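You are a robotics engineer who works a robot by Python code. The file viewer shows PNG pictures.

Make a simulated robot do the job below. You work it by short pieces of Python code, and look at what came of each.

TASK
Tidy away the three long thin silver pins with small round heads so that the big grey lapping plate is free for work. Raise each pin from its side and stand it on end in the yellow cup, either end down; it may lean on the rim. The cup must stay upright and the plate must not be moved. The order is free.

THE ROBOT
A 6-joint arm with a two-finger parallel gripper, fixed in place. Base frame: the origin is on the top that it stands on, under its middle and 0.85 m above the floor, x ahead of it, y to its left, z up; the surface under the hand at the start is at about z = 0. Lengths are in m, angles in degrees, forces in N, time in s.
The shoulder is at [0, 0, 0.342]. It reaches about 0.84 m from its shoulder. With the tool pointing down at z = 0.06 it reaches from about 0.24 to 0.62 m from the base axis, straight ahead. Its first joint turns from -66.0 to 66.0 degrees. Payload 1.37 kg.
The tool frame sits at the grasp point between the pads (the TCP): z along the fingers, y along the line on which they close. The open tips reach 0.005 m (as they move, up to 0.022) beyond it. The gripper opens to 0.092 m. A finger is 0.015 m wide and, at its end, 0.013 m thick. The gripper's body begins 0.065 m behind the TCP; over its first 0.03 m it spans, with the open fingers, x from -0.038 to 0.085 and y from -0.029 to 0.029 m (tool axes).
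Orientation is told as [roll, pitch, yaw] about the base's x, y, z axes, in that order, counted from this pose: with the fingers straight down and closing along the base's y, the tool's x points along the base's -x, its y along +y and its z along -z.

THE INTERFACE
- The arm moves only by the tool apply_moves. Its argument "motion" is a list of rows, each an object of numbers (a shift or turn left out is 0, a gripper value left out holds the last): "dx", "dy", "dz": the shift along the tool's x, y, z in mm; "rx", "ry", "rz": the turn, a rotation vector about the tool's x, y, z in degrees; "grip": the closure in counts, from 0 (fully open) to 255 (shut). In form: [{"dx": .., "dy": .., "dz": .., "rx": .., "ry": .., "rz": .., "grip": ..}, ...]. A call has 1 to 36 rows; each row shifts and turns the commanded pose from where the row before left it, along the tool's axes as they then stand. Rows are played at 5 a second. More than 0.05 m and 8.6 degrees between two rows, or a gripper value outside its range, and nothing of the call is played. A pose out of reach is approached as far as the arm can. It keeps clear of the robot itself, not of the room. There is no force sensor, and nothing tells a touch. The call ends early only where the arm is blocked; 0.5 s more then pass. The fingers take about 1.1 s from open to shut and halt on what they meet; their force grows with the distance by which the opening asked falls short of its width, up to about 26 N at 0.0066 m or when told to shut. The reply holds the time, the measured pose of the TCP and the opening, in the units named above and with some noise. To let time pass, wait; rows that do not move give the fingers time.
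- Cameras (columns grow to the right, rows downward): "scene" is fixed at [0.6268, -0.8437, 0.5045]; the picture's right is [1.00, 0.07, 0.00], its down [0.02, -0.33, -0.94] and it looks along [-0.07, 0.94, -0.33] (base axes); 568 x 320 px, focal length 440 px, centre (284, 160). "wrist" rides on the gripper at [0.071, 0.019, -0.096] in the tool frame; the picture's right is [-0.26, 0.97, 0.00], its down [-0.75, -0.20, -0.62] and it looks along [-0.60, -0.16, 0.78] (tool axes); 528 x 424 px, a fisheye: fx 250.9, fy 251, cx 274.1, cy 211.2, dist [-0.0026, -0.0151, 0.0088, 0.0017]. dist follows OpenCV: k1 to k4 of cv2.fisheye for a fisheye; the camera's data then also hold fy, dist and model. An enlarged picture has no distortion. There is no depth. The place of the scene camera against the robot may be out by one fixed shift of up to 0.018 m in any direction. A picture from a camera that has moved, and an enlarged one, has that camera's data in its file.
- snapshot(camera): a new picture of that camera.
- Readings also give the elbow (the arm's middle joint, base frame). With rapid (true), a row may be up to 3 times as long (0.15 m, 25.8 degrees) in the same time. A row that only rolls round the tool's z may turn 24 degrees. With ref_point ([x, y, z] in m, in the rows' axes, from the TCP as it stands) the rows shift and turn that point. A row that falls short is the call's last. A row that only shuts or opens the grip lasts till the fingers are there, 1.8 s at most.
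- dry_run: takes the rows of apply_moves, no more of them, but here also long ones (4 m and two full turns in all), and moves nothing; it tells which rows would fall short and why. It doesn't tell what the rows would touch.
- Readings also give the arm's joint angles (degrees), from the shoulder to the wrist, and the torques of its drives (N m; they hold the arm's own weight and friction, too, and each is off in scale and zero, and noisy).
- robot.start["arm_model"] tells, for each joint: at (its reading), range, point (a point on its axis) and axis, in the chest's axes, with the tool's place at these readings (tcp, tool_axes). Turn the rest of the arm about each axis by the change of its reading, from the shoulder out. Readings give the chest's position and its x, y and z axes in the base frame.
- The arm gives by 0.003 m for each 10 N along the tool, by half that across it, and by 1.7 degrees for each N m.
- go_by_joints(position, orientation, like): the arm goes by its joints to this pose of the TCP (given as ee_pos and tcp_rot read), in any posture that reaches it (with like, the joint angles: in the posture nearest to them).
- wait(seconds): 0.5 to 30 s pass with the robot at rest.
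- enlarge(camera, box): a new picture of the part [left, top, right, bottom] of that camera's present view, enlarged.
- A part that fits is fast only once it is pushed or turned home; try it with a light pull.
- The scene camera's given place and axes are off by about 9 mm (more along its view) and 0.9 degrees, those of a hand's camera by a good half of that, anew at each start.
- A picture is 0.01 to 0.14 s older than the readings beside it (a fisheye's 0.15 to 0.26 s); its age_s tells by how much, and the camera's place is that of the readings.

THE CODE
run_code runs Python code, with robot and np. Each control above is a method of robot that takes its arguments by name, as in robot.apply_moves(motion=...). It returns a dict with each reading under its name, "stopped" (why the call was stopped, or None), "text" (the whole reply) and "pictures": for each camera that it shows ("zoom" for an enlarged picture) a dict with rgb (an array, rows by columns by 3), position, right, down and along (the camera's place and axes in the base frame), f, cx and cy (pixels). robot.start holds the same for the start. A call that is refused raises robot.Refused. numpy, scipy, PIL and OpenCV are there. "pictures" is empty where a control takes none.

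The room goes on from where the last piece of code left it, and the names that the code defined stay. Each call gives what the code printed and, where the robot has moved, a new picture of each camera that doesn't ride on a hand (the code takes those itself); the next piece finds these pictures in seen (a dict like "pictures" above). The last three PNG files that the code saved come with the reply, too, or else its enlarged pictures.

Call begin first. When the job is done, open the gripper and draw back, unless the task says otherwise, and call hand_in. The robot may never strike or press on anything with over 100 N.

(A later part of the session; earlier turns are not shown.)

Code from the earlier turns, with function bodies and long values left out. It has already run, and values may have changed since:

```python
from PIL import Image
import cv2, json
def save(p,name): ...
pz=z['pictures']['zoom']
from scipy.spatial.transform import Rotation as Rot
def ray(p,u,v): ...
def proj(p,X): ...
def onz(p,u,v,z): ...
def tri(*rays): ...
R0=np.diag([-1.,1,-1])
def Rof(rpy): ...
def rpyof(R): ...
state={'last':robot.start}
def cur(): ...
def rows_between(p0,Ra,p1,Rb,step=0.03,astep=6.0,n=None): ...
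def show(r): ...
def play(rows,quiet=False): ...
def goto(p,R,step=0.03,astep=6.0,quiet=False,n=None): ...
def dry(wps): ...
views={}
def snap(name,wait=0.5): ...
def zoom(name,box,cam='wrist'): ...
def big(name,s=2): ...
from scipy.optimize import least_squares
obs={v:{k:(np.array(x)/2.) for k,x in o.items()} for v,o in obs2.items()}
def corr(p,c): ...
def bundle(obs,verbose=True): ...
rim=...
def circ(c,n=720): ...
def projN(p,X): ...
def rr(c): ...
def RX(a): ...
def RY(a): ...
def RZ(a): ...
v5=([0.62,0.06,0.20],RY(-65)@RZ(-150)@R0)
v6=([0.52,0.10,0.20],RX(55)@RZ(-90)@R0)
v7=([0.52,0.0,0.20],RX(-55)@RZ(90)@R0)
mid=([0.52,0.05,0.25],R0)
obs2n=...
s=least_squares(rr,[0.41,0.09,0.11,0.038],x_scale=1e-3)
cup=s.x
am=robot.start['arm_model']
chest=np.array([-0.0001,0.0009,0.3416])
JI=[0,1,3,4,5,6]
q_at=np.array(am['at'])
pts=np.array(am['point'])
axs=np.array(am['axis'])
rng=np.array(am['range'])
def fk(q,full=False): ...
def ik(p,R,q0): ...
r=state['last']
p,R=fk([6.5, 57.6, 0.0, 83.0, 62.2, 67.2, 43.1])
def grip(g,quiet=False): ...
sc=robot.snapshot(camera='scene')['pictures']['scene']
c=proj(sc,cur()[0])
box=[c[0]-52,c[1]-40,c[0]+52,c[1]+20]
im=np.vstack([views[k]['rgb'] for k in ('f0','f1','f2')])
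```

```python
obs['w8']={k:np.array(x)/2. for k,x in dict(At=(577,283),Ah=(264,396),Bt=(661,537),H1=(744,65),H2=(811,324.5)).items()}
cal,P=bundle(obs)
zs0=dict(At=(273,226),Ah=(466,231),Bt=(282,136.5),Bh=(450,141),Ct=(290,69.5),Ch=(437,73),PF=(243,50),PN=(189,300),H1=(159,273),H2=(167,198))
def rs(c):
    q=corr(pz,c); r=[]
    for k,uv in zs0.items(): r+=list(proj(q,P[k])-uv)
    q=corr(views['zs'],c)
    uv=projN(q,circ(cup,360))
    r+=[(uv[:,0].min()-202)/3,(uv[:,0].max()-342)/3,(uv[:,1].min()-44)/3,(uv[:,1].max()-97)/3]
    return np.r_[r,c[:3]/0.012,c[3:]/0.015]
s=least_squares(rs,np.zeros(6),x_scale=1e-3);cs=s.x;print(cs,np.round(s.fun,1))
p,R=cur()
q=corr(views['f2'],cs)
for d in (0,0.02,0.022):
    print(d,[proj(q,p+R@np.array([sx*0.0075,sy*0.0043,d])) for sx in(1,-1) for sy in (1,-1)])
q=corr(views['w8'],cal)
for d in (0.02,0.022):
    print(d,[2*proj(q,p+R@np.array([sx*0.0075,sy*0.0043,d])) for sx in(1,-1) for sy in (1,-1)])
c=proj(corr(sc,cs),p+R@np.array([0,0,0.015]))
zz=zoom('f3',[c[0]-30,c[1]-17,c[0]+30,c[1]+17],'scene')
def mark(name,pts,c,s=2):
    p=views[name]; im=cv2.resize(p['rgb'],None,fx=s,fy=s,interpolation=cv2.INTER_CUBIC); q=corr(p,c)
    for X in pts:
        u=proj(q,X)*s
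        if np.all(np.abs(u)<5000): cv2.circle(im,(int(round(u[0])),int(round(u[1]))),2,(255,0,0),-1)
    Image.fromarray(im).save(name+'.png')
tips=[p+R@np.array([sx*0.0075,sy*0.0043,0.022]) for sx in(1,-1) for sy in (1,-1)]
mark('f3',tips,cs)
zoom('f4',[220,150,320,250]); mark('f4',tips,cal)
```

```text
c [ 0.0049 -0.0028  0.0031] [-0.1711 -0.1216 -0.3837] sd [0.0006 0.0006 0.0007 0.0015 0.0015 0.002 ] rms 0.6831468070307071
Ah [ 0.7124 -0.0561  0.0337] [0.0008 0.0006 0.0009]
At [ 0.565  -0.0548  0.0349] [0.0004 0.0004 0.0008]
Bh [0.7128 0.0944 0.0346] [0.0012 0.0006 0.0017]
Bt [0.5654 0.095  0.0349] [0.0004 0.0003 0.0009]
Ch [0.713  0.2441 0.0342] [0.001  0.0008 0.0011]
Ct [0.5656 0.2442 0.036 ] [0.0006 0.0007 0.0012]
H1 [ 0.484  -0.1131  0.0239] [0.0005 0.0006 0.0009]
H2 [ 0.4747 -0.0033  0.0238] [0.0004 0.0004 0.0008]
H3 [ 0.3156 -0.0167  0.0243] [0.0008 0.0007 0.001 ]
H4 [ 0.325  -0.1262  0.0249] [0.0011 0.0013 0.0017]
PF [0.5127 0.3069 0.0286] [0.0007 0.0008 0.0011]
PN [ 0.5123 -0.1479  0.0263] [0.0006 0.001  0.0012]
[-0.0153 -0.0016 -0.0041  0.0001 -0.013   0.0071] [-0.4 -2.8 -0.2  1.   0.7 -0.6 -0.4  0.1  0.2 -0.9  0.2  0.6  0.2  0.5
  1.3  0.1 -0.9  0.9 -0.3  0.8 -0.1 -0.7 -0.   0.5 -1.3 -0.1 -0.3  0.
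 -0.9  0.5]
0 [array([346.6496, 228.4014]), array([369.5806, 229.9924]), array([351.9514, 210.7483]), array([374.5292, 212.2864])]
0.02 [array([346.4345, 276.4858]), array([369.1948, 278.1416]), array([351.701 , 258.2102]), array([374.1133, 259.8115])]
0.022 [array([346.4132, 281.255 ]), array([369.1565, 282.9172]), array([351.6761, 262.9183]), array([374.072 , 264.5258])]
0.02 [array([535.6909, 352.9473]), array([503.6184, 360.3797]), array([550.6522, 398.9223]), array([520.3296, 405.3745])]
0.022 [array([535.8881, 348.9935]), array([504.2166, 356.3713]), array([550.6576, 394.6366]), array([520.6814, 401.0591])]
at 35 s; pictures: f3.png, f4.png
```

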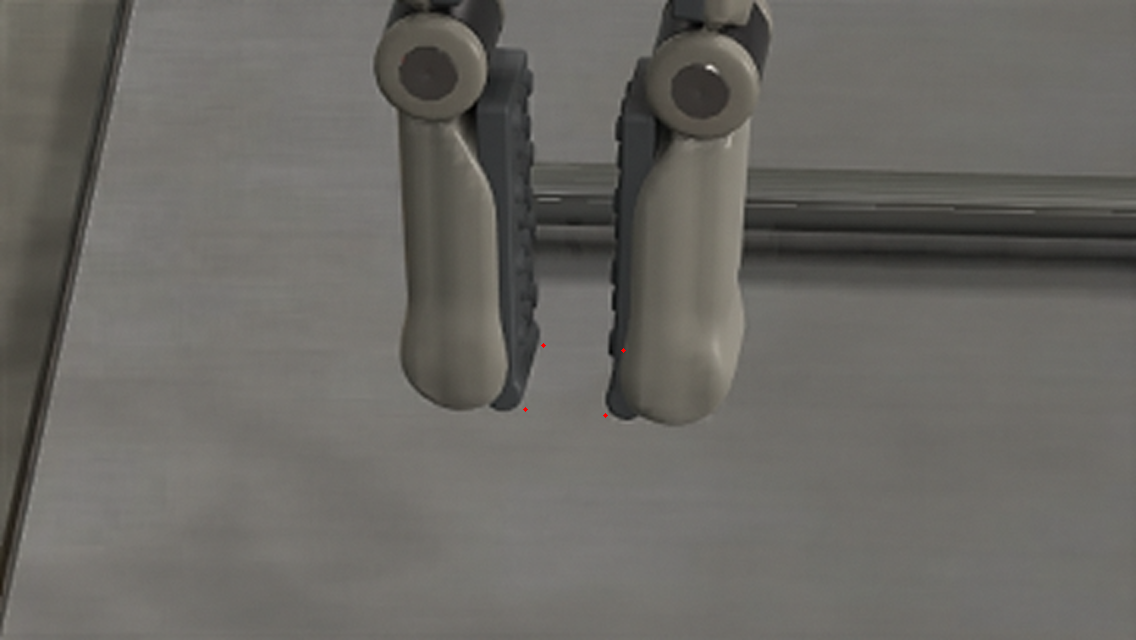

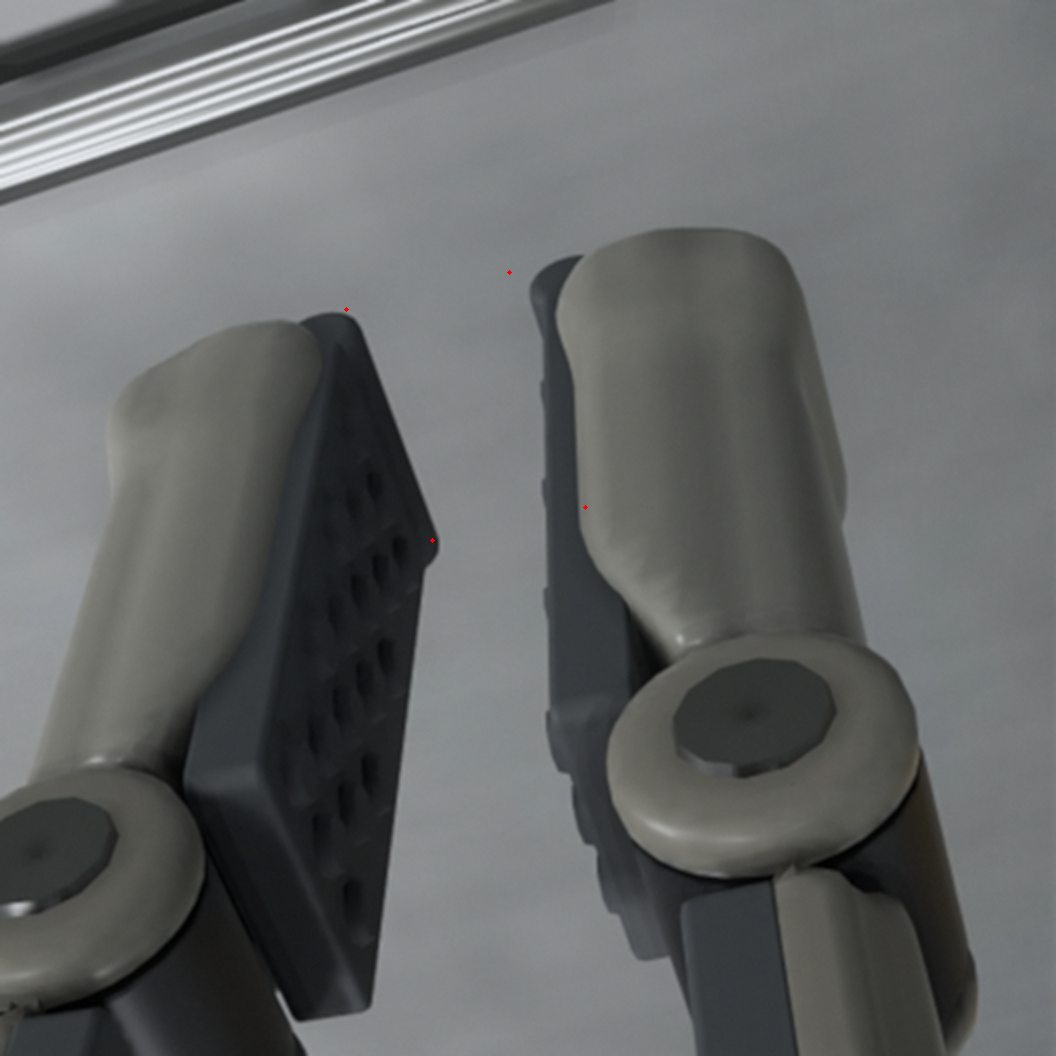

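```python
C=np.array([cup[0],cup[1],0.]); ez=np.array([0,0,1.])
def relpose(psi,beta,alpha=0,foot=-0.018,lat=0,h=0.006,L=0.13):
    u=np.array([np.cos(np.radians(psi)),np.sin(np.radians(psi)),0]); v=np.cross(ez,u)
    b=np.radians(beta); a=np.radians(beta+alpha)
    up=ez*np.cos(b)+u*np.sin(b)
    zt=u*np.cos(a)-ez*np.sin(a); xt=ez*np.cos(a)+u*np.sin(a); R=np.c_[xt,np.cross(zt,xt),zt]
    F=C+foot*u+lat*v+h*ez
    return F+L*up-0.0185*zt,R
for psi in (-150,-130,-110,-90,-60,-30,0,30,60,90,120,150,170):
    for beta,h in ((25,0.006),(0,0.13),(25,0.12)):
        p,R=relpose(psi,beta,h=h)
        sg=np.sign(psi) or 1
        best=None
        for s5 in (1,-1):
            q,e=ik(p,R,[0,50,0,100,s5*80,80,0])
            q=(q+180)%360-180
            if q[5]>0 and e<0.1: best=q
        print(psi,beta,h,None if best is None else (np.round(best), bool(np.all((best>=rng[:,0])&(best<=rng[:,1])))))
```

```text
-150 25 0.006 (array([-17.,  76.,   0.,  62., -12., 106.,  -9.]), True)
-150 0 0.13 None
-150 25 0.12 (array([-17.,  62.,   0.,  68., -13., 114., -11.]), True)
-130 25 0.006 (array([-22.,  73.,   0.,  69., -25.,  99., -17.]), True)
-130 0 0.13 (array([-26.,  79.,   0.,  41., -42., 141., -35.]), False)
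-130 25 0.12 (array([-22.,  59.,   0.,  74., -26., 107., -21.]), True)
-110 25 0.006 (array([-27.,  69.,   0.,  80., -38.,  89., -21.]), True)
-110 0 0.13 (array([-32.,  71.,   0.,  63., -49., 125., -33.]), False)
-110 25 0.12 (array([-27.,  55.,   0.,  85., -38.,  96., -26.]), True)
-90 25 0.006 (array([-31.,  66.,   0.,  92., -53.,  78., -20.]), True)
-90 0 0.13 (array([-38.,  63.,   0.,  83., -57., 110., -28.]), True)
-90 25 0.12 (array([-31.,  50.,   0.,  96., -51.,  84., -28.]), True)
-60 25 0.006 (array([-34.,  61.,   0., 111., -82.,  66.,  -9.]), True)
-60 0 0.13 (array([-45.,  55.,   0., 111., -76.,  94., -14.]), True)
-60 25 0.12 (array([-34.,  44.,   0., 116., -77.,  68., -22.]), True)
-30 25 0.006 (array([ -31.,   60.,    0.,  128., -121.,   69.,    7.]), True)
-30 0 0.13 (array([ -44.,   51.,    0.,  137., -105.,   92.,    7.]), True)
-30 25 0.12 (array([ -31.,   39.,    0.,  133., -115.,   61.,   -8.]), True)
0 25 0.006 (array([ -19.,   61.,    0.,  138., -162.,   83.,    6.]), True)
0 0 0.13 (array([ -27.,   56.,    0.,  155., -150.,  117.,   15.]), False)
0 25 0.12 (array([ -19.,   37.,    0.,  144., -161.,   66.,    0.]), True)
30 25 0.006 (array([ -2.,  60.,   0., 137., 155.,  80.,  -8.]), True)
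30 0 0.13 (array([  7.,  54.,   0., 152., 139., 111., -17.]), False)
30 25 0.12 (array([ -2.,  37.,   0., 143., 152.,  65.,   0.]), True)
60 25 0.006 (array([  8.,  60.,   0., 125., 114.,  67.,  -5.]), True)
60 0 0.13 (array([ 21.,  51.,   0., 132.,  99.,  91.,  -3.]), True)
60 25 0.12 (array([  8.,  39.,   0., 130., 107.,  61.,  11.]), True)
90 25 0.006 (array([  9.,  62.,   0., 107.,  76.,  67.,  12.]), True)
90 0 0.13 (array([ 19.,  56.,   0., 106.,  72.,  96.,  17.]), True)
90 25 0.12 (array([  9.,  45.,   0., 112.,  71.,  71.,  24.]), True)
120 25 0.006 (array([ 5., 67.,  0., 88., 48., 81., 20.]), True)
120 0 0.13 (array([ 12.,  65.,   0.,  77.,  55., 114.,  30.]), True)
120 25 0.12 (array([ 5., 52.,  0., 93., 48., 88., 28.]), True)
150 25 0.006 (array([-1., 72.,  0., 71., 28., 97., 18.]), True)
150 0 0.13 (array([  3.,  77.,   0.,  46.,  43., 138.,  35.]), False)
150 25 0.12 (array([ -1.,  58.,   0.,  77.,  29., 105.,  22.]), True)
170 25 0.006 (array([ -6.,  75.,   0.,  63.,  15., 105.,  11.]), True)
170 0 0.13 (array([ -4.,  89.,   0.,  19.,  40., 157.,  37.]), False)
170 25 0.12 (array([ -6.,  61.,   0.,  69.,  16., 113.,  13.]), True)
at 35 s; pictures: none, as the robot has not moved
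```

```python
def settle(p,R,n=2,tol=0.0004):
    if np.shape(R)==(3,): R=Rof(R)
    for i in range(n):
        r=robot.wait(seconds=0.5); state['last']=r
        p0,Ra=cur(); e=np.linalg.norm(p0-p); a=np.degrees(Rot.from_matrix(Ra.T@R).magnitude())
        if e<tol and a<0.3: break
        goto(p,R,quiet=True)
    r=robot.wait(seconds=0.5); state['last']=r; show(r)
def szoom(name,X,w=60):
    c=proj(corr(sc,cs),X); h=w*320/568
    return zoom(name,[c[0]-w/2,c[1]-h/2,c[0]+w/2,c[1]+h/2],'scene')
grip(190)
print(dry([([0.58,-0.055,0.17],RZ(85)@R0),([0.585,0.095,0.15],R0),([0.585,0.095,0.05],R0)]))
goto([0.58,-0.055,0.17],RZ(85)@R0)
goto([0.585,0.095,0.17],R0)
goto([0.585,0.095,0.075],R0,step=0.02); settle([0.585,0.095,0.075],R0)
snap('w9'); 
line=[P['Bt']+(P['Bh']-P['Bt'])*t for t in np.linspace(0,1,8)]
mark('w9',line,cal)
zoom('g1',[200,110,340,270]); mark('g1',line,cal)
szoom('g2',[0.62,0.095,0.045],100); mark('g2',line,cs)
```

```text
t 35.1 pos [0.5805, -0.0552, 0.1096] rot [0.1, 0.3, 85.0] open 0.0234 q [5.3, 67.4, 0.0, 60.5, -0.5, 52.3, -90.1] tau [-0.1, -14.12, -0.05, -2.75, -0.05, -0.04, 0.06] stopped None
every row is in reach
t 36.2 pos [0.5791, -0.0578, 0.1675] rot [0.3, 0.0, 85.1] open 0.024 q [5.8, 61.2, 0.0, 61.4, 0.1, 57.6, -90.9] tau [-0.04, -14.14, -0.2, -2.74, -0.03, -0.01, 0.04] stopped None
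t 39.6 pos [0.5846, 0.0975, 0.1711] rot [-0.2, 0.1, -0.2] open 0.0237 q [-9.5, 63.2, 0.0, 56.1, -0.2, 60.8, 9.8] tau [0.16, -13.93, 0.04, -3.26, 0.06, 0.06, 0.04] stopped None
t 41.1 pos [0.5857, 0.095, 0.0741] rot [0.5, -0.3, -0.1] open 0.0237 q [-9.1, 73.1, 0.0, 54.9, 0.4, 51.7, 8.9] tau [-0.36, -14.93, 0.01, -2.45, -0.04, -0.11, 0.07] stopped None
t 43.5 pos [0.585, 0.0947, 0.0771] rot [-0.1, 0.2, -0.1] open 0.0237 q [-9.3, 72.9, 0.0, 54.7, -0.2, 52.7, 9.5] tau [-0.32, -14.15, -0.16, -2.69, 0.01, -0.03, 0.07] stopped None
at 44 s; pictures: scene, w9.png, g1.png, g2.png
```

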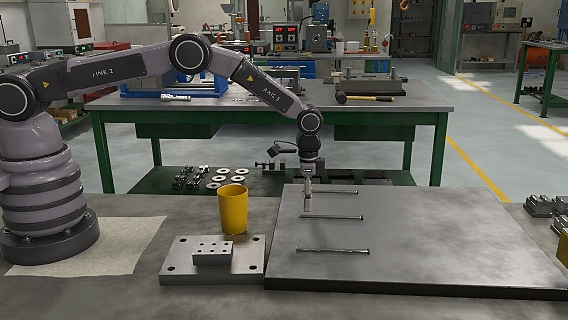

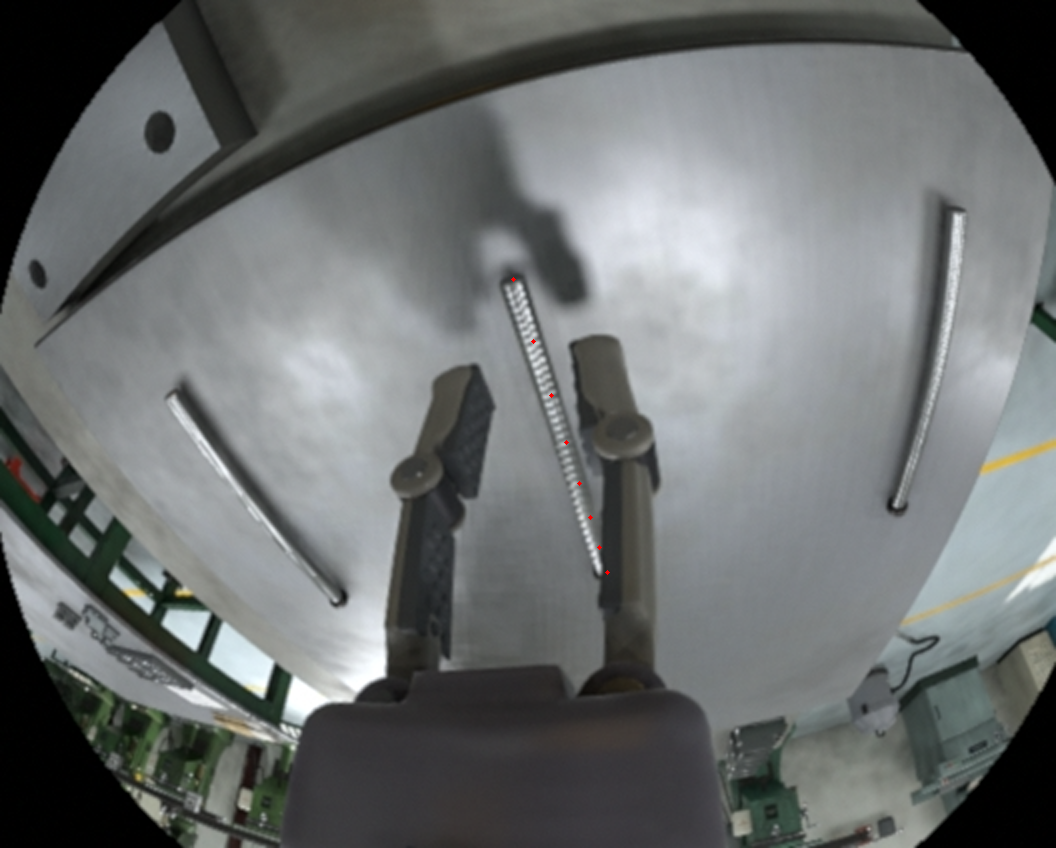

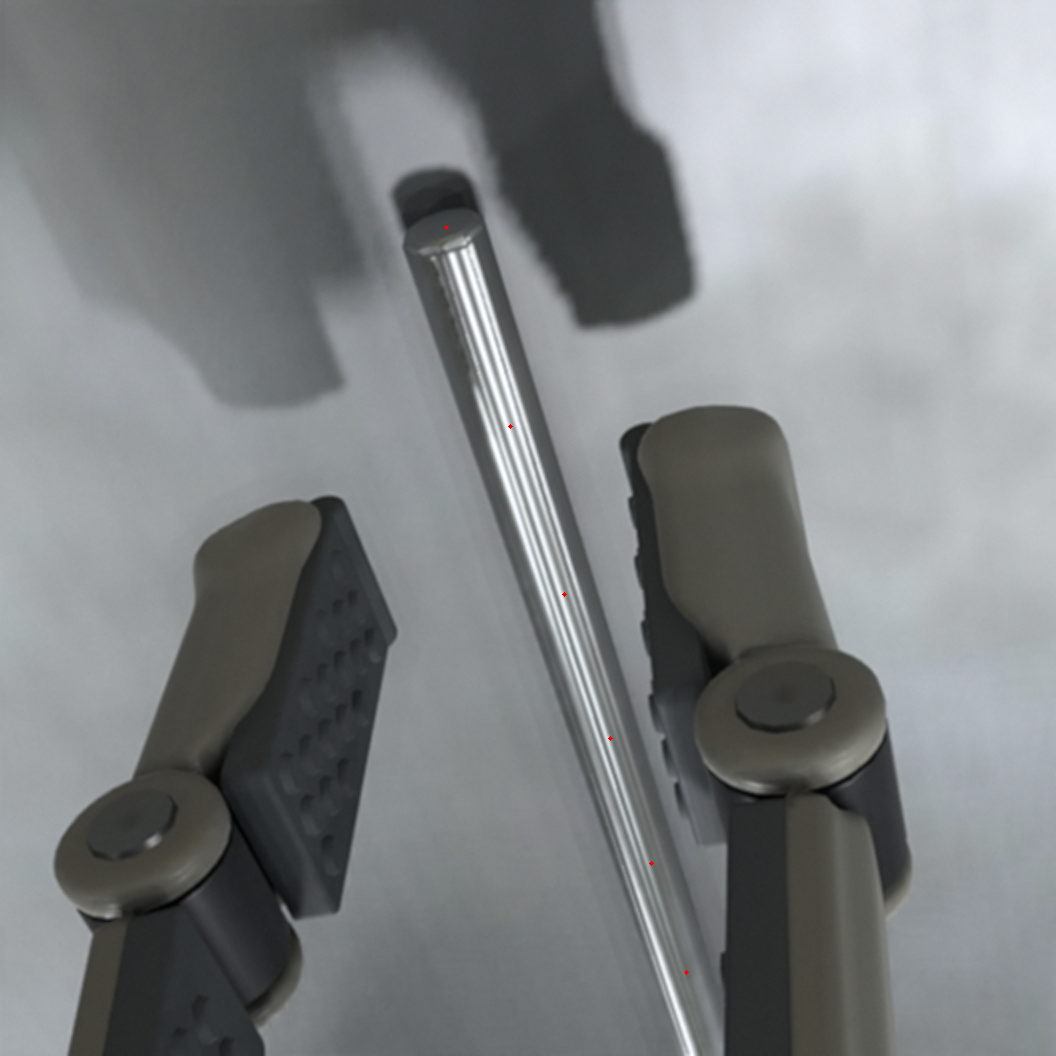

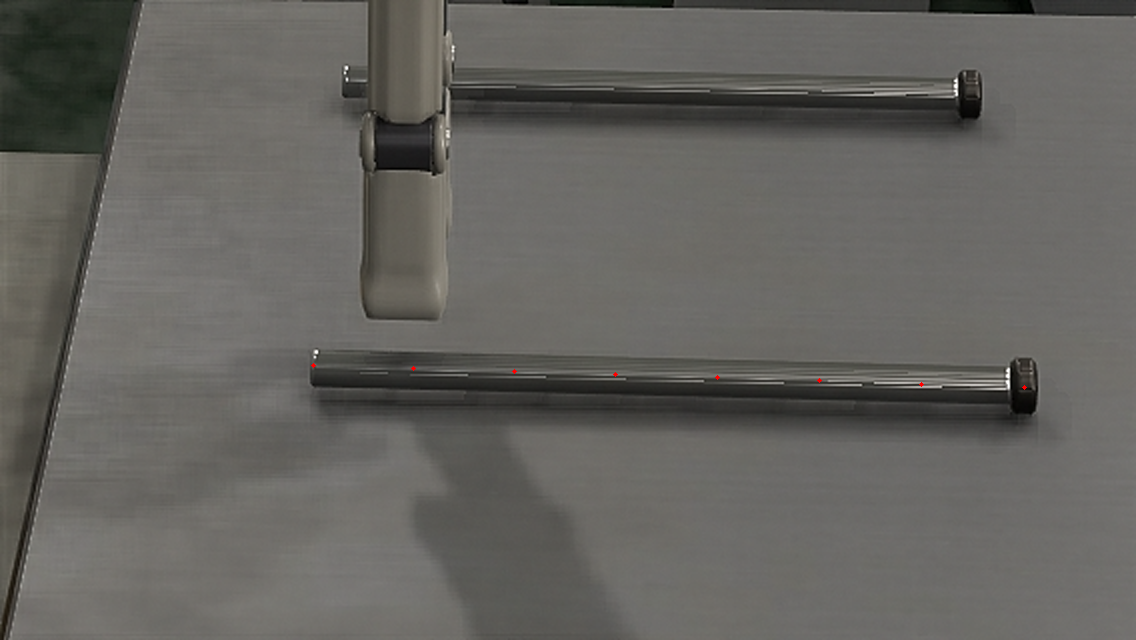

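```python
def shift(d,n=None,step=0.01,quiet=False):
    p,R=cur(); return play(rows_between(p,R,p+np.array(d),R,step=step,n=n),quiet)
def rd(t=0.5):
    r=robot.wait(seconds=t); state['last']=r; show(r); return r
shift([0,0,-0.012],step=0.004); rd()
shift([0,0,0.056-cur()[0][2]],step=0.002); rd()
zoom('g1',[210,130,320,240]); mark('g1',line,cal)
szoom('g2',[0.585,0.095,0.04],50); mark('g2',line,cs)
```

```text
t 44.9 pos [0.5851, 0.0966, 0.0653] rot [-0.1, 0.2, -0.1] open 0.0236 q [-9.4, 74.3, 0.0, 53.9, -0.2, 52.0, 9.6] tau [-0.07, -14.63, -0.1, -2.65, -0.04, -0.09, 0.08] stopped None
t 45.4 pos [0.5851, 0.0966, 0.0655] rot [-0.1, 0.2, -0.1] open 0.0236 q [-9.4, 74.3, 0.0, 54.0, -0.2, 52.0, 9.6] tau [-0.15, -14.48, -0.14, -2.72, -0.02, 0.0, 0.04] stopped None
t 46.7 pos [0.5828, 0.0966, 0.0564] rot [-0.1, 0.2, -0.1] open 0.0236 q [-9.4, 75.2, 0.0, 53.6, -0.2, 51.4, 9.6] tau [0.18, -14.67, 0.01, -2.59, 0.0, -0.1, 0.01] stopped None
t 47.2 pos [0.5829, 0.0964, 0.0561] rot [-0.1, 0.2, -0.1] open 0.0236 q [-9.4, 75.3, 0.0, 53.6, -0.2, 51.3, 9.6] tau [-0.09, -14.02, -0.08, -2.84, -0.01, -0.1, 0.04] stopped None
at 47 s; pictures: scene, g1.png, g2.png
```

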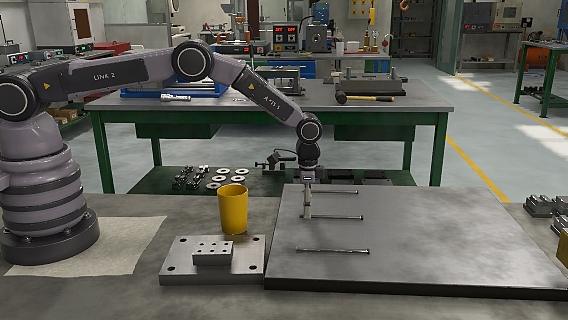

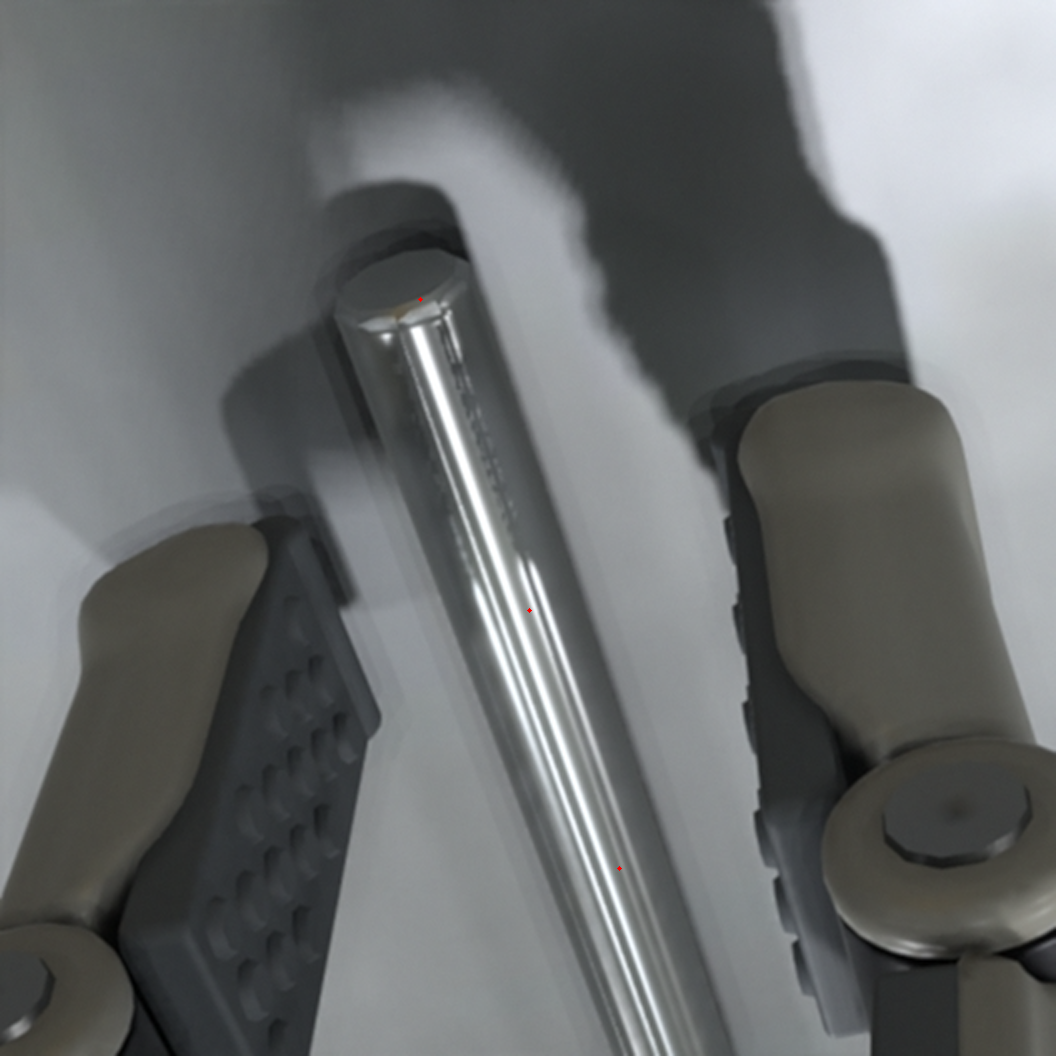

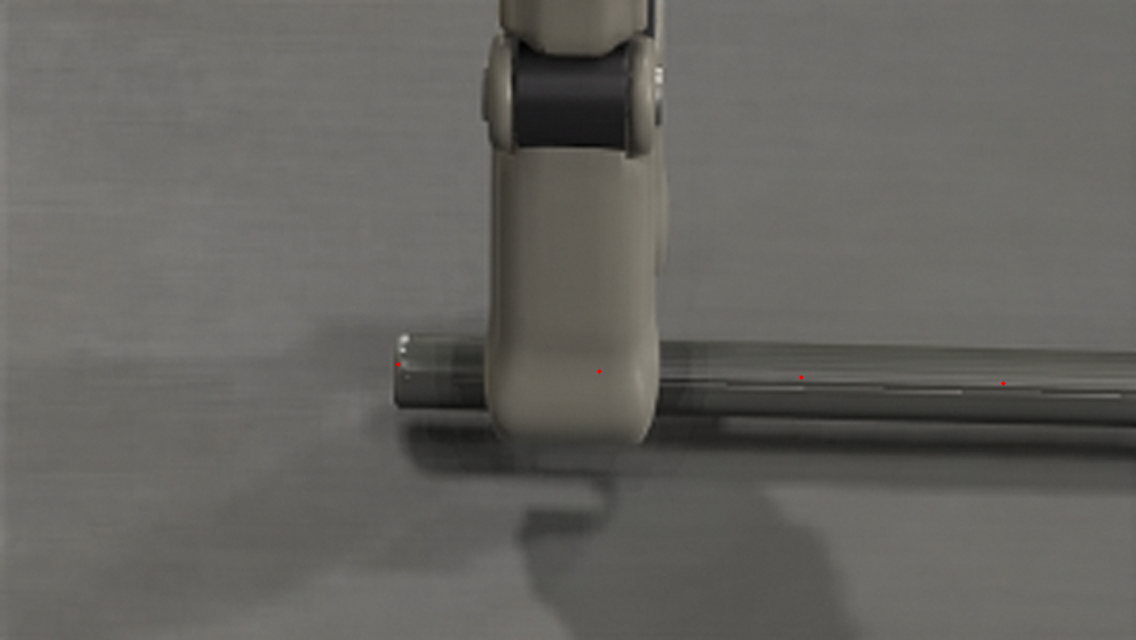

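```python
shift([0.0015,-0.0012,-0.0043],step=0.0015); rd()
zoom('g1',[210,130,320,240]); mark('g1',line,cal)
szoom('g2',[0.585,0.095,0.04],50); mark('g2',line,cs)
```

```text
t 48.3 pos [0.5867, 0.0942, 0.053] rot [-0.1, 0.2, -0.1] open 0.0236 q [-9.2, 76.2, 0.0, 52.2, -0.2, 51.7, 9.4] tau [-0.12, -14.0, -0.14, -2.72, 0.0, 0.02, 0.06] stopped None
t 48.8 pos [0.5866, 0.0942, 0.0529] rot [-0.1, 0.2, -0.1] open 0.0236 q [-9.2, 76.2, 0.0, 52.2, -0.2, 51.7, 9.4] tau [-0.07, -14.54, -0.1, -2.47, 0.02, -0.05, 0.07] stopped None
at 49 s; pictures: scene, g1.png, g2.png
```

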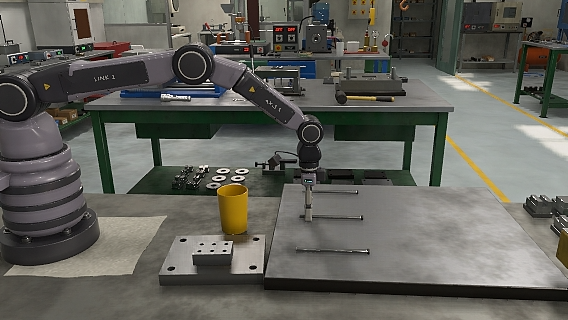

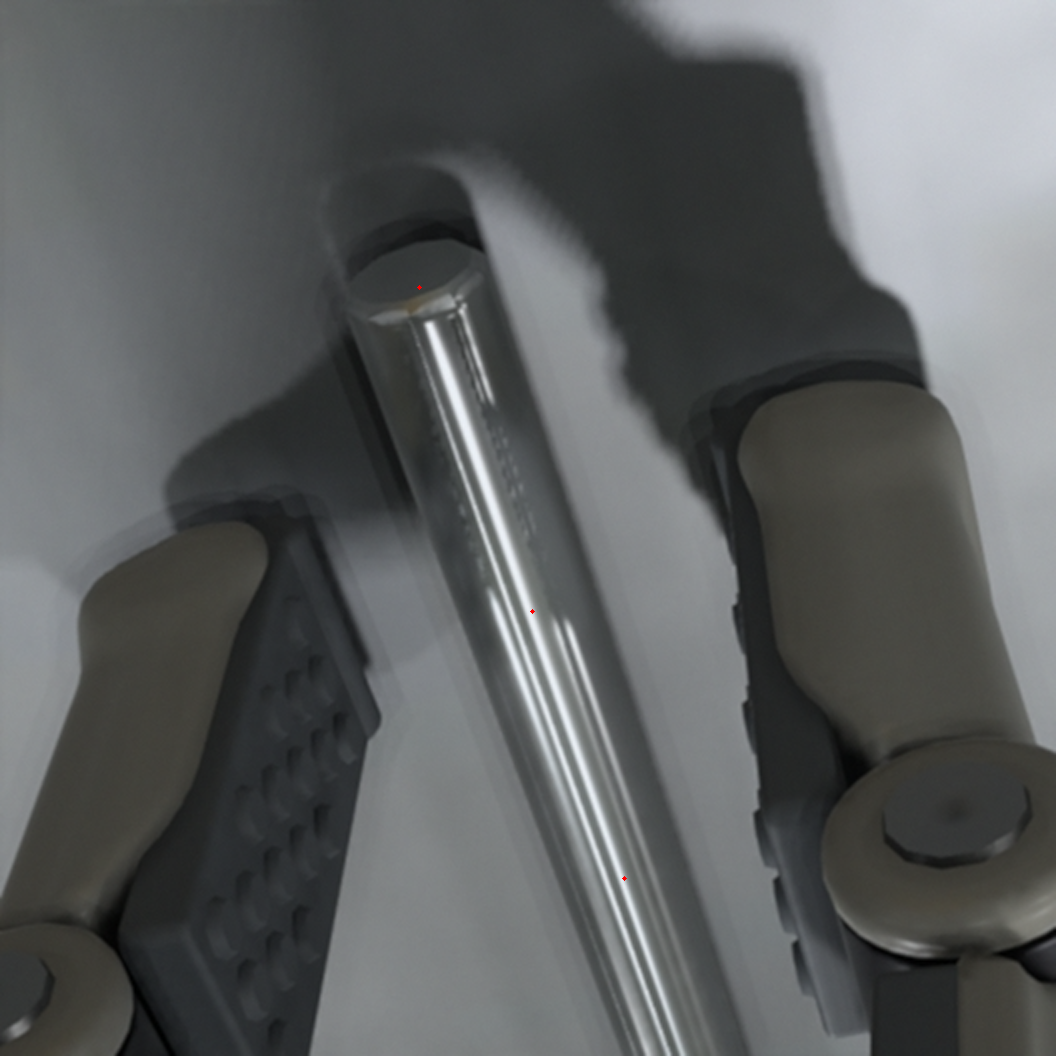

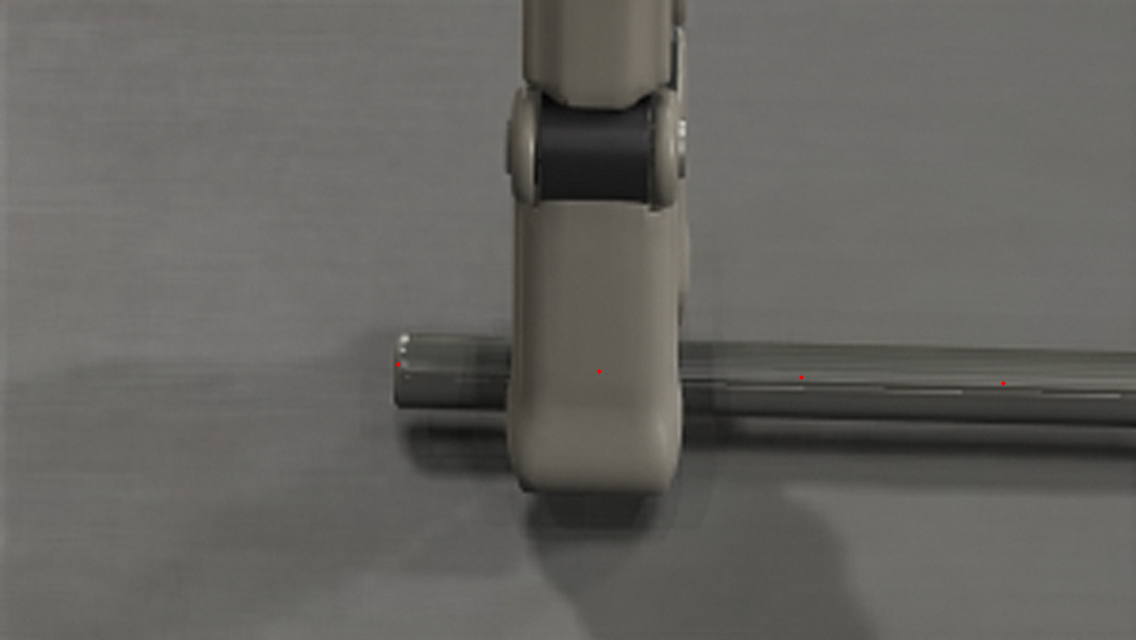

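```python
shift([0,0,-0.0009]); rd()
play([dict(grip=g) for g in (205,215,225,232,240,255)]+[dict(grip=255)]*3); rd()
zoom('g0',[210,130,320,240]); mark('g0',line,cal)
shift([0,0,0.015],step=0.003); rd(1.0)
zoom('g1',[200,130,340,290])
szoom('g2',[0.64,0.095,0.05],100); mark('g2',line,cs)
```

```text
t 49.2 pos [0.5861, 0.0942, 0.0505] rot [-0.1, 0.2, -0.1] open 0.0236 q [-9.2, 76.4, 0.0, 52.2, -0.2, 51.7, 9.4] tau [-0.01, -14.27, 0.0, -2.94, -0.01, -0.09, 0.08] stopped None
t 49.7 pos [0.5862, 0.0942, 0.0505] rot [-0.1, 0.2, -0.1] open 0.0236 q [-9.2, 76.4, 0.0, 52.2, -0.2, 51.7, 9.4] tau [-0.16, -14.35, 0.05, -2.65, 0.01, -0.02, 0.07] stopped None
t 52.9 pos [0.5858, 0.0941, 0.0502] rot [-0.2, -0.4, 0.4] open 0.0118 q [-9.2, 76.0, 0.0, 53.1, -0.3, 50.7, 8.9] tau [-0.14, -14.01, -0.13, -2.81, 0.01, 0.08, 0.07] stopped None
t 53.4 pos [0.5858, 0.0942, 0.0501] rot [-0.2, -0.4, 0.4] open 0.0118 q [-9.2, 76.0, 0.0, 53.1, -0.3, 50.6, 8.9] tau [-0.06, -14.5, 0.04, -2.6, -0.01, -0.1, 0.05] stopped None
t 54.7 pos [0.5864, 0.0937, 0.0652] rot [-0.2, -0.3, 0.4] open 0.0118 q [-9.2, 74.4, 0.0, 53.6, -0.2, 51.7, 8.9] tau [-0.13, -14.55, -0.1, -2.8, -0.02, -0.01, 0.1] stopped None
t 55.7 pos [0.5863, 0.0937, 0.065] rot [-0.2, -0.3, 0.4] open 0.0118 q [-9.2, 74.5, 0.0, 53.6, -0.2, 51.8, 8.9] tau [-0.19, -14.71, -0.16, -2.8, -0.01, -0.03, 0.05] stopped None
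at 56 s; pictures: scene, g0.png, g1.png, g2.png
```

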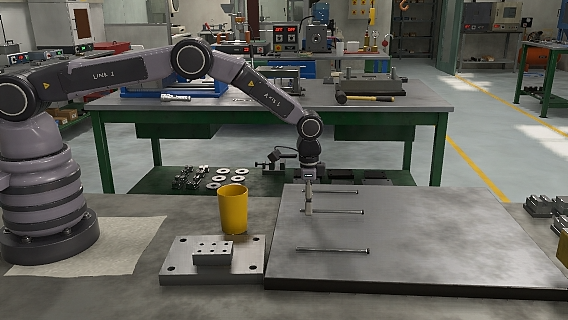

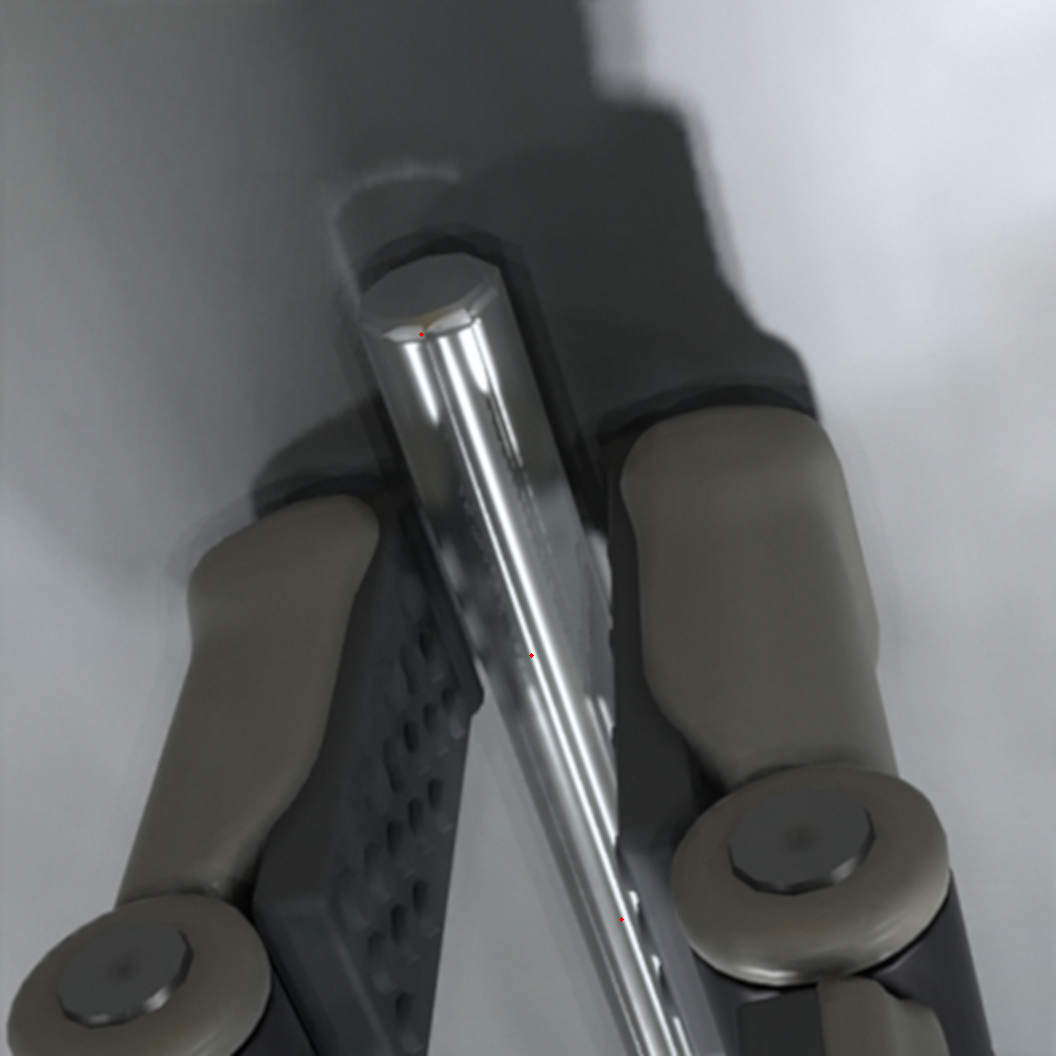

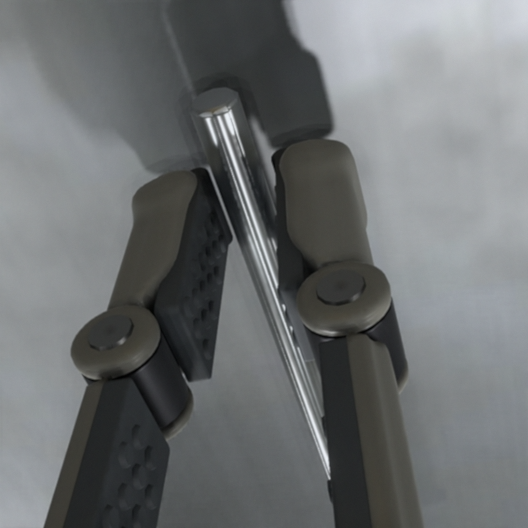

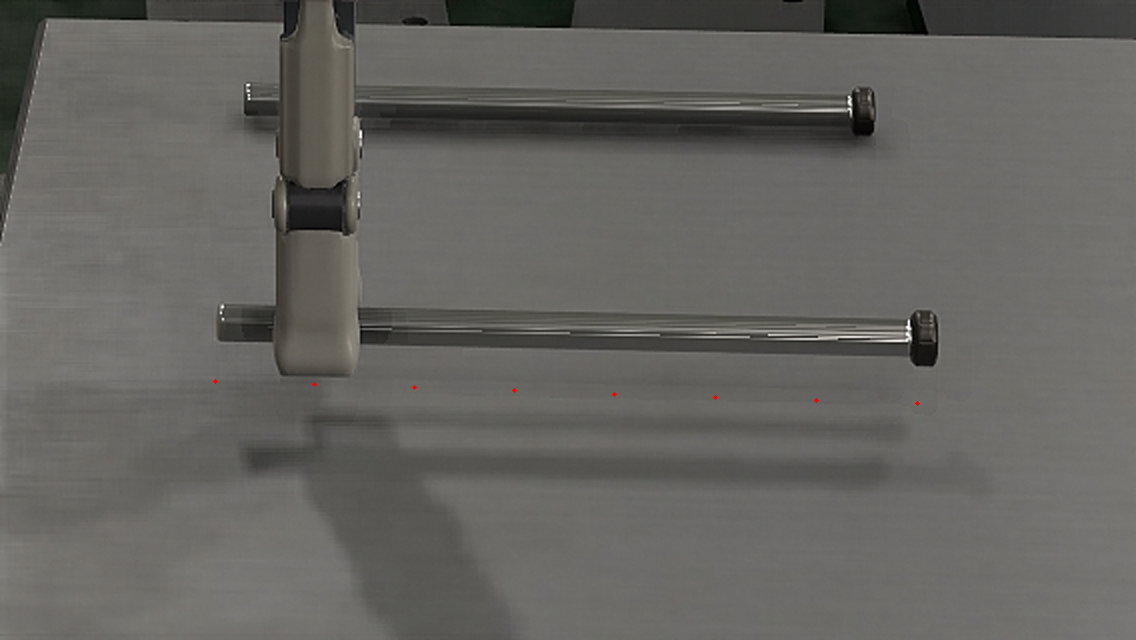

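```python
held=dict(top=np.array([0.0205,0,0.016]),foot=np.array([-0.1295,0,0.016]))
def uv_(psi):
    u=np.array([np.cos(np.radians(psi)),np.sin(np.radians(psi)),0]); return u,np.cross(ez,u)
def Rlean(psi,beta,alpha=0):
    u,v=uv_(psi); a=np.radians(beta+alpha)
    zt=u*np.cos(a)-ez*np.sin(a); xt=ez*np.cos(a)+u*np.sin(a); return np.c_[xt,np.cross(zt,xt),zt]
def footpose(F,R): return np.array(F)-R@held['foot'],R
def pin_now():
    p,R=cur(); return p+R@held['foot'],p+R@held['top']
def pathcheck(wps):
    p0,Ra=cur(); q=np.array(state['last']['joint angles'])
    for p,R in wps:
        rv=Rot.from_matrix(Ra.T@R).as_rotvec()
        for t in np.linspace(0,1,6)[1:]:
            pp=p0+(np.array(p)-p0)*t; RR=Ra@Rot.from_rotvec(rv*t).as_matrix(); q,e=ik(pp,RR,q)
            print(np.round(pp,3),'foot',np.round(pp+RR@held['foot'],3),np.round(q),e)
        p0,Ra=np.array(p),R
R1=Rlean(150,24)
wps=[([0.56,0.094,0.27],R0),footpose(C+[0,0,0.14],R1)]
pathcheck(wps); print(dry(wps))
```

```text
[0.581 0.094 0.106] foot [0.711 0.094 0.091] [-9. 68.  0. 59. -0. 53.  9.] 0.0
[0.576 0.094 0.147] foot [0.705 0.094 0.131] [-9. 63.  0. 61. -0. 55.  9.] 0.0
[0.571 0.094 0.188] foot [0.7   0.094 0.172] [-9. 59.  0. 63. -0. 58.  9.] 0.0
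[0.565 0.094 0.229] foot [0.695 0.094 0.213] [-9. 54.  0. 63. -0. 62.  9.] 0.0
[0.56  0.094 0.27 ] foot [0.69  0.094 0.254] [-9. 51.  0. 62.  0. 67.  9.] 0.0
[0.523 0.097 0.269] foot [0.645 0.087 0.224] [-8. 52.  0. 61.  6. 79. 12.] 0.0
[0.486 0.1   0.268] foot [0.593 0.083 0.196] [-7. 53.  0. 63. 12. 89. 15.] 0.0
[0.449 0.103 0.267] foot [0.536 0.081 0.172] [-5. 53.  0. 67. 18. 96. 18.] 0.0
[0.411 0.106 0.266] foot [0.473 0.084 0.153] [ -4.  54.   0.  73.  24. 101.  21.] 0.0
[0.374 0.108 0.265] foot [0.407 0.089 0.14 ] [ -2.  55.   0.  81.  30. 104.  22.] 0.0
every row is in reach
at 56 s; pictures: scene
```

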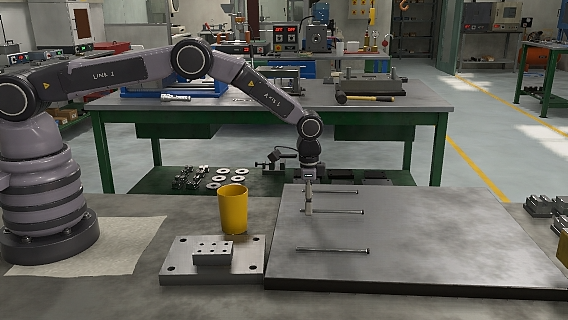

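```python
goto(*wps[0],step=0.015)
goto(*wps[1],step=0.012,astep=3); rd()
f,t=pin_now(); print(f,t)
pl=lambda: [pin_now()[0]+(pin_now()[1]-pin_now()[0])*s for s in np.linspace(0,1,6)]
rimpts=list(circ(cup,13))
snap('h0'); mark('h0',pl()+rimpts,cal)
szoom('h1',[0.40,0.09,0.17],200); mark('h1',pl()+rimpts,cs)
```

```text
t 59.0 pos [0.5621, 0.0924, 0.2695] rot [0.1, 0.1, 0.0] open 0.0118 q [-9.4, 51.3, 0.0, 61.1, 0.1, 67.8, 9.4] tau [-0.54, -13.29, -0.1, -3.43, 0.02, 0.02, 0.09] stopped None
t 64.2 pos [0.3744, 0.1105, 0.2672] rot [-0.1, 66.1, -30.3] open 0.0118 q [-2.3, 54.5, 0.0, 81.2, 30.5, 104.4, 22.9] tau [-0.12, -12.6, 0.03, -1.9, 0.18, 0.57, 0.04] stopped None
t 64.7 pos [0.3741, 0.1105, 0.2669] rot [0.0, 66.1, -30.2] open 0.0118 q [-2.3, 54.4, 0.0, 81.3, 30.5, 104.3, 22.8] tau [-0.24, -12.17, -0.02, -2.26, 0.29, 0.68, 0.08] stopped None
[0.4068 0.0915 0.142 ] [0.3543 0.122  0.2792]
at 65 s; pictures: scene, h0.png, h1.png
```

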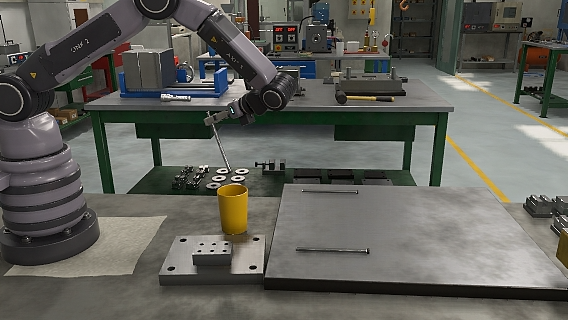

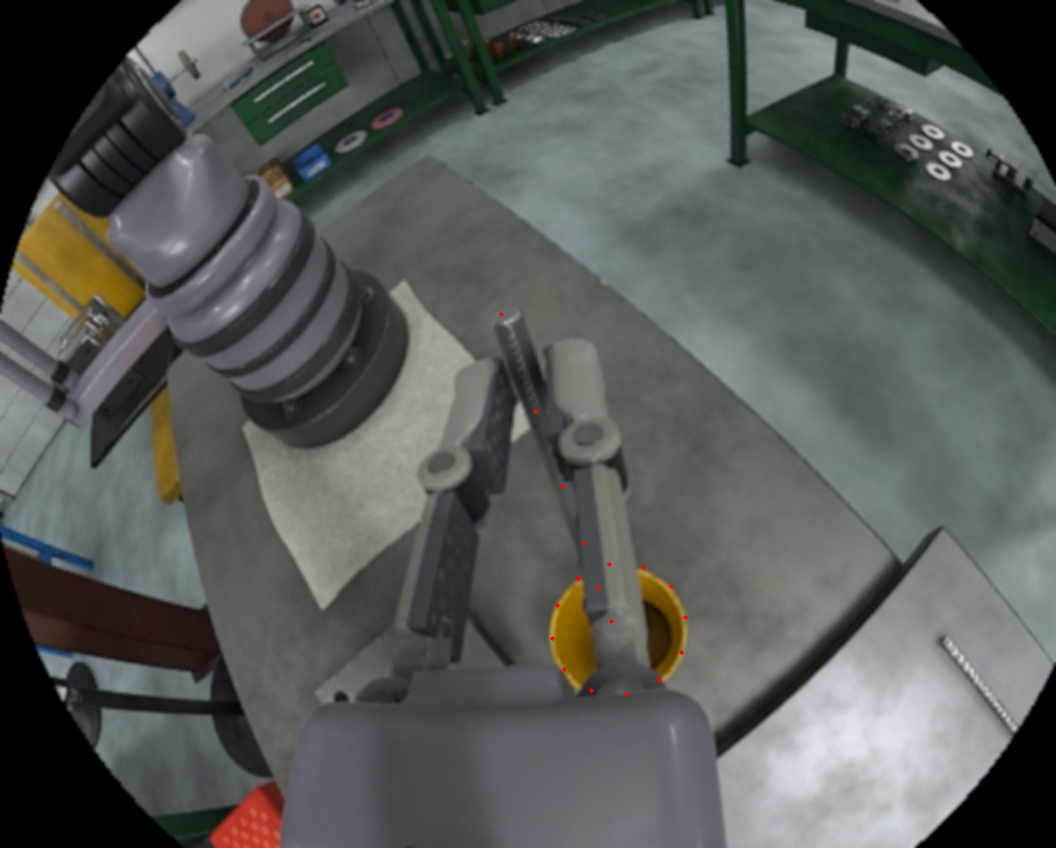

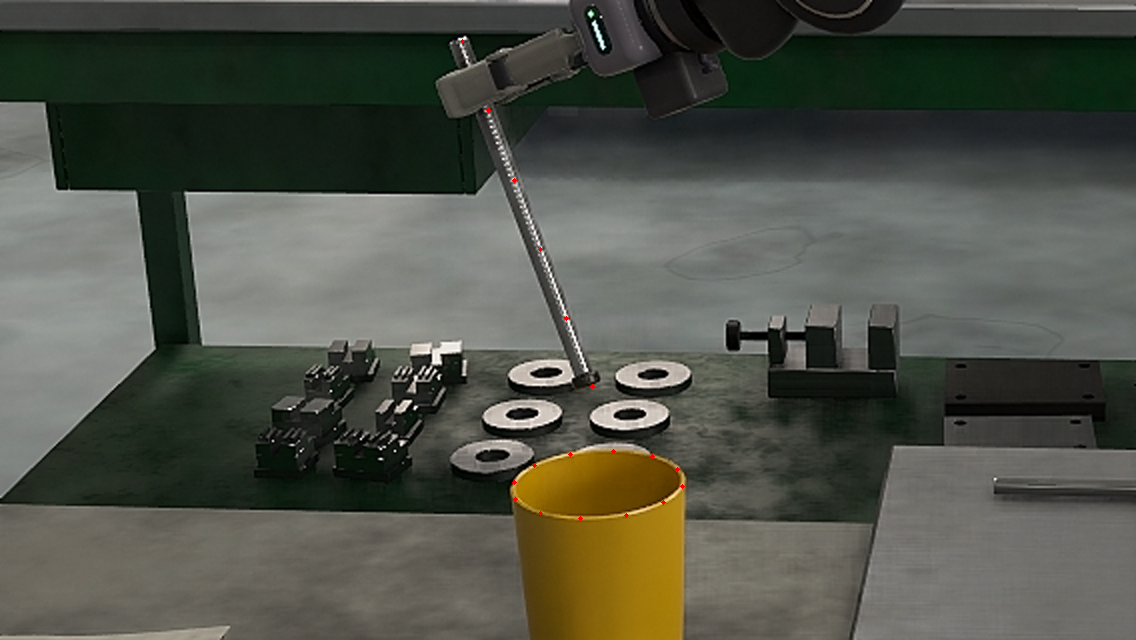

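```python
def crop(name,box,s,pts,c,out):
    p=views[name]; im=p['rgb'][box[1]:box[3],box[0]:box[2]].astype(np.float32)
    im=np.clip(255*(im/255)**0.6,0,255).astype(np.uint8)
    im=cv2.resize(im,None,fx=s,fy=s,interpolation=cv2.INTER_CUBIC); q=corr(p,c)
    for X,col in pts:
        u=(proj(q,X)-box[:2])*s; cv2.circle(im,(int(round(u[0])),int(round(u[1]))),1,col,-1)
    return im
pp=[(x,(255,0,0)) for x in circ([cup[0],cup[1],0.004,0.027],24)]+[(x,(0,0,255)) for x in circ([cup[0],cup[1],0.0996,0.0353],24)]
a=crop('z1',[100,90,240,240],4,pp,cal,''); b=crop('w7',[375,262,487,362],5,pp,cal,''); c_=crop('w6',[150,225,262,325],5,pp,cal,'')
Image.fromarray(np.hstack([a[:500],b,c_])).save('floor.png')
u,v=uv_(150)
goto(*footpose(C-0.004*u+0.003*v+[0,0,0.11],R1),step=0.006)
goto(*footpose(C-0.006*u+0.003*v+[0,0,0.085],R1),step=0.006); rd()
print(pin_now())
szoom('h1',[0.40,0.09,0.13],140); mark('h1',pl()+rimpts,cs)
zoom('h0',[220,230,400,390]); mark('h0',pl()+rimpts,cal)
```

```text
t 66.7 pos [0.3748, 0.1044, 0.2339] rot [-0.1, 66.2, -30.2] open 0.0118 q [-1.6, 58.2, 0.0, 80.8, 29.4, 101.8, 20.7] tau [0.01, -13.05, -0.07, -1.75, 0.19, 0.58, 0.04] stopped None
t 68.1 pos [0.3799, 0.1014, 0.2086] rot [0.1, 66.0, -30.3] open 0.0118 q [-1.4, 61.7, 0.0, 78.4, 29.1, 100.8, 20.0] tau [0.09, -12.51, -0.09, -2.03, 0.21, 0.72, 0.01] stopped None
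t 68.6 pos [0.3798, 0.1015, 0.2087] rot [0.1, 66.1, -30.3] open 0.0118 q [-1.4, 61.7, 0.0, 78.4, 29.1, 100.8, 20.0] tau [-0.11, -12.93, -0.17, -1.93, 0.22, 0.68, 0.04] stopped None
(array([0.4125, 0.0824, 0.0838]), array([0.36  , 0.1131, 0.221 ]))
at 69 s; pictures: scene, floor.png, h1.png, h0.png
```

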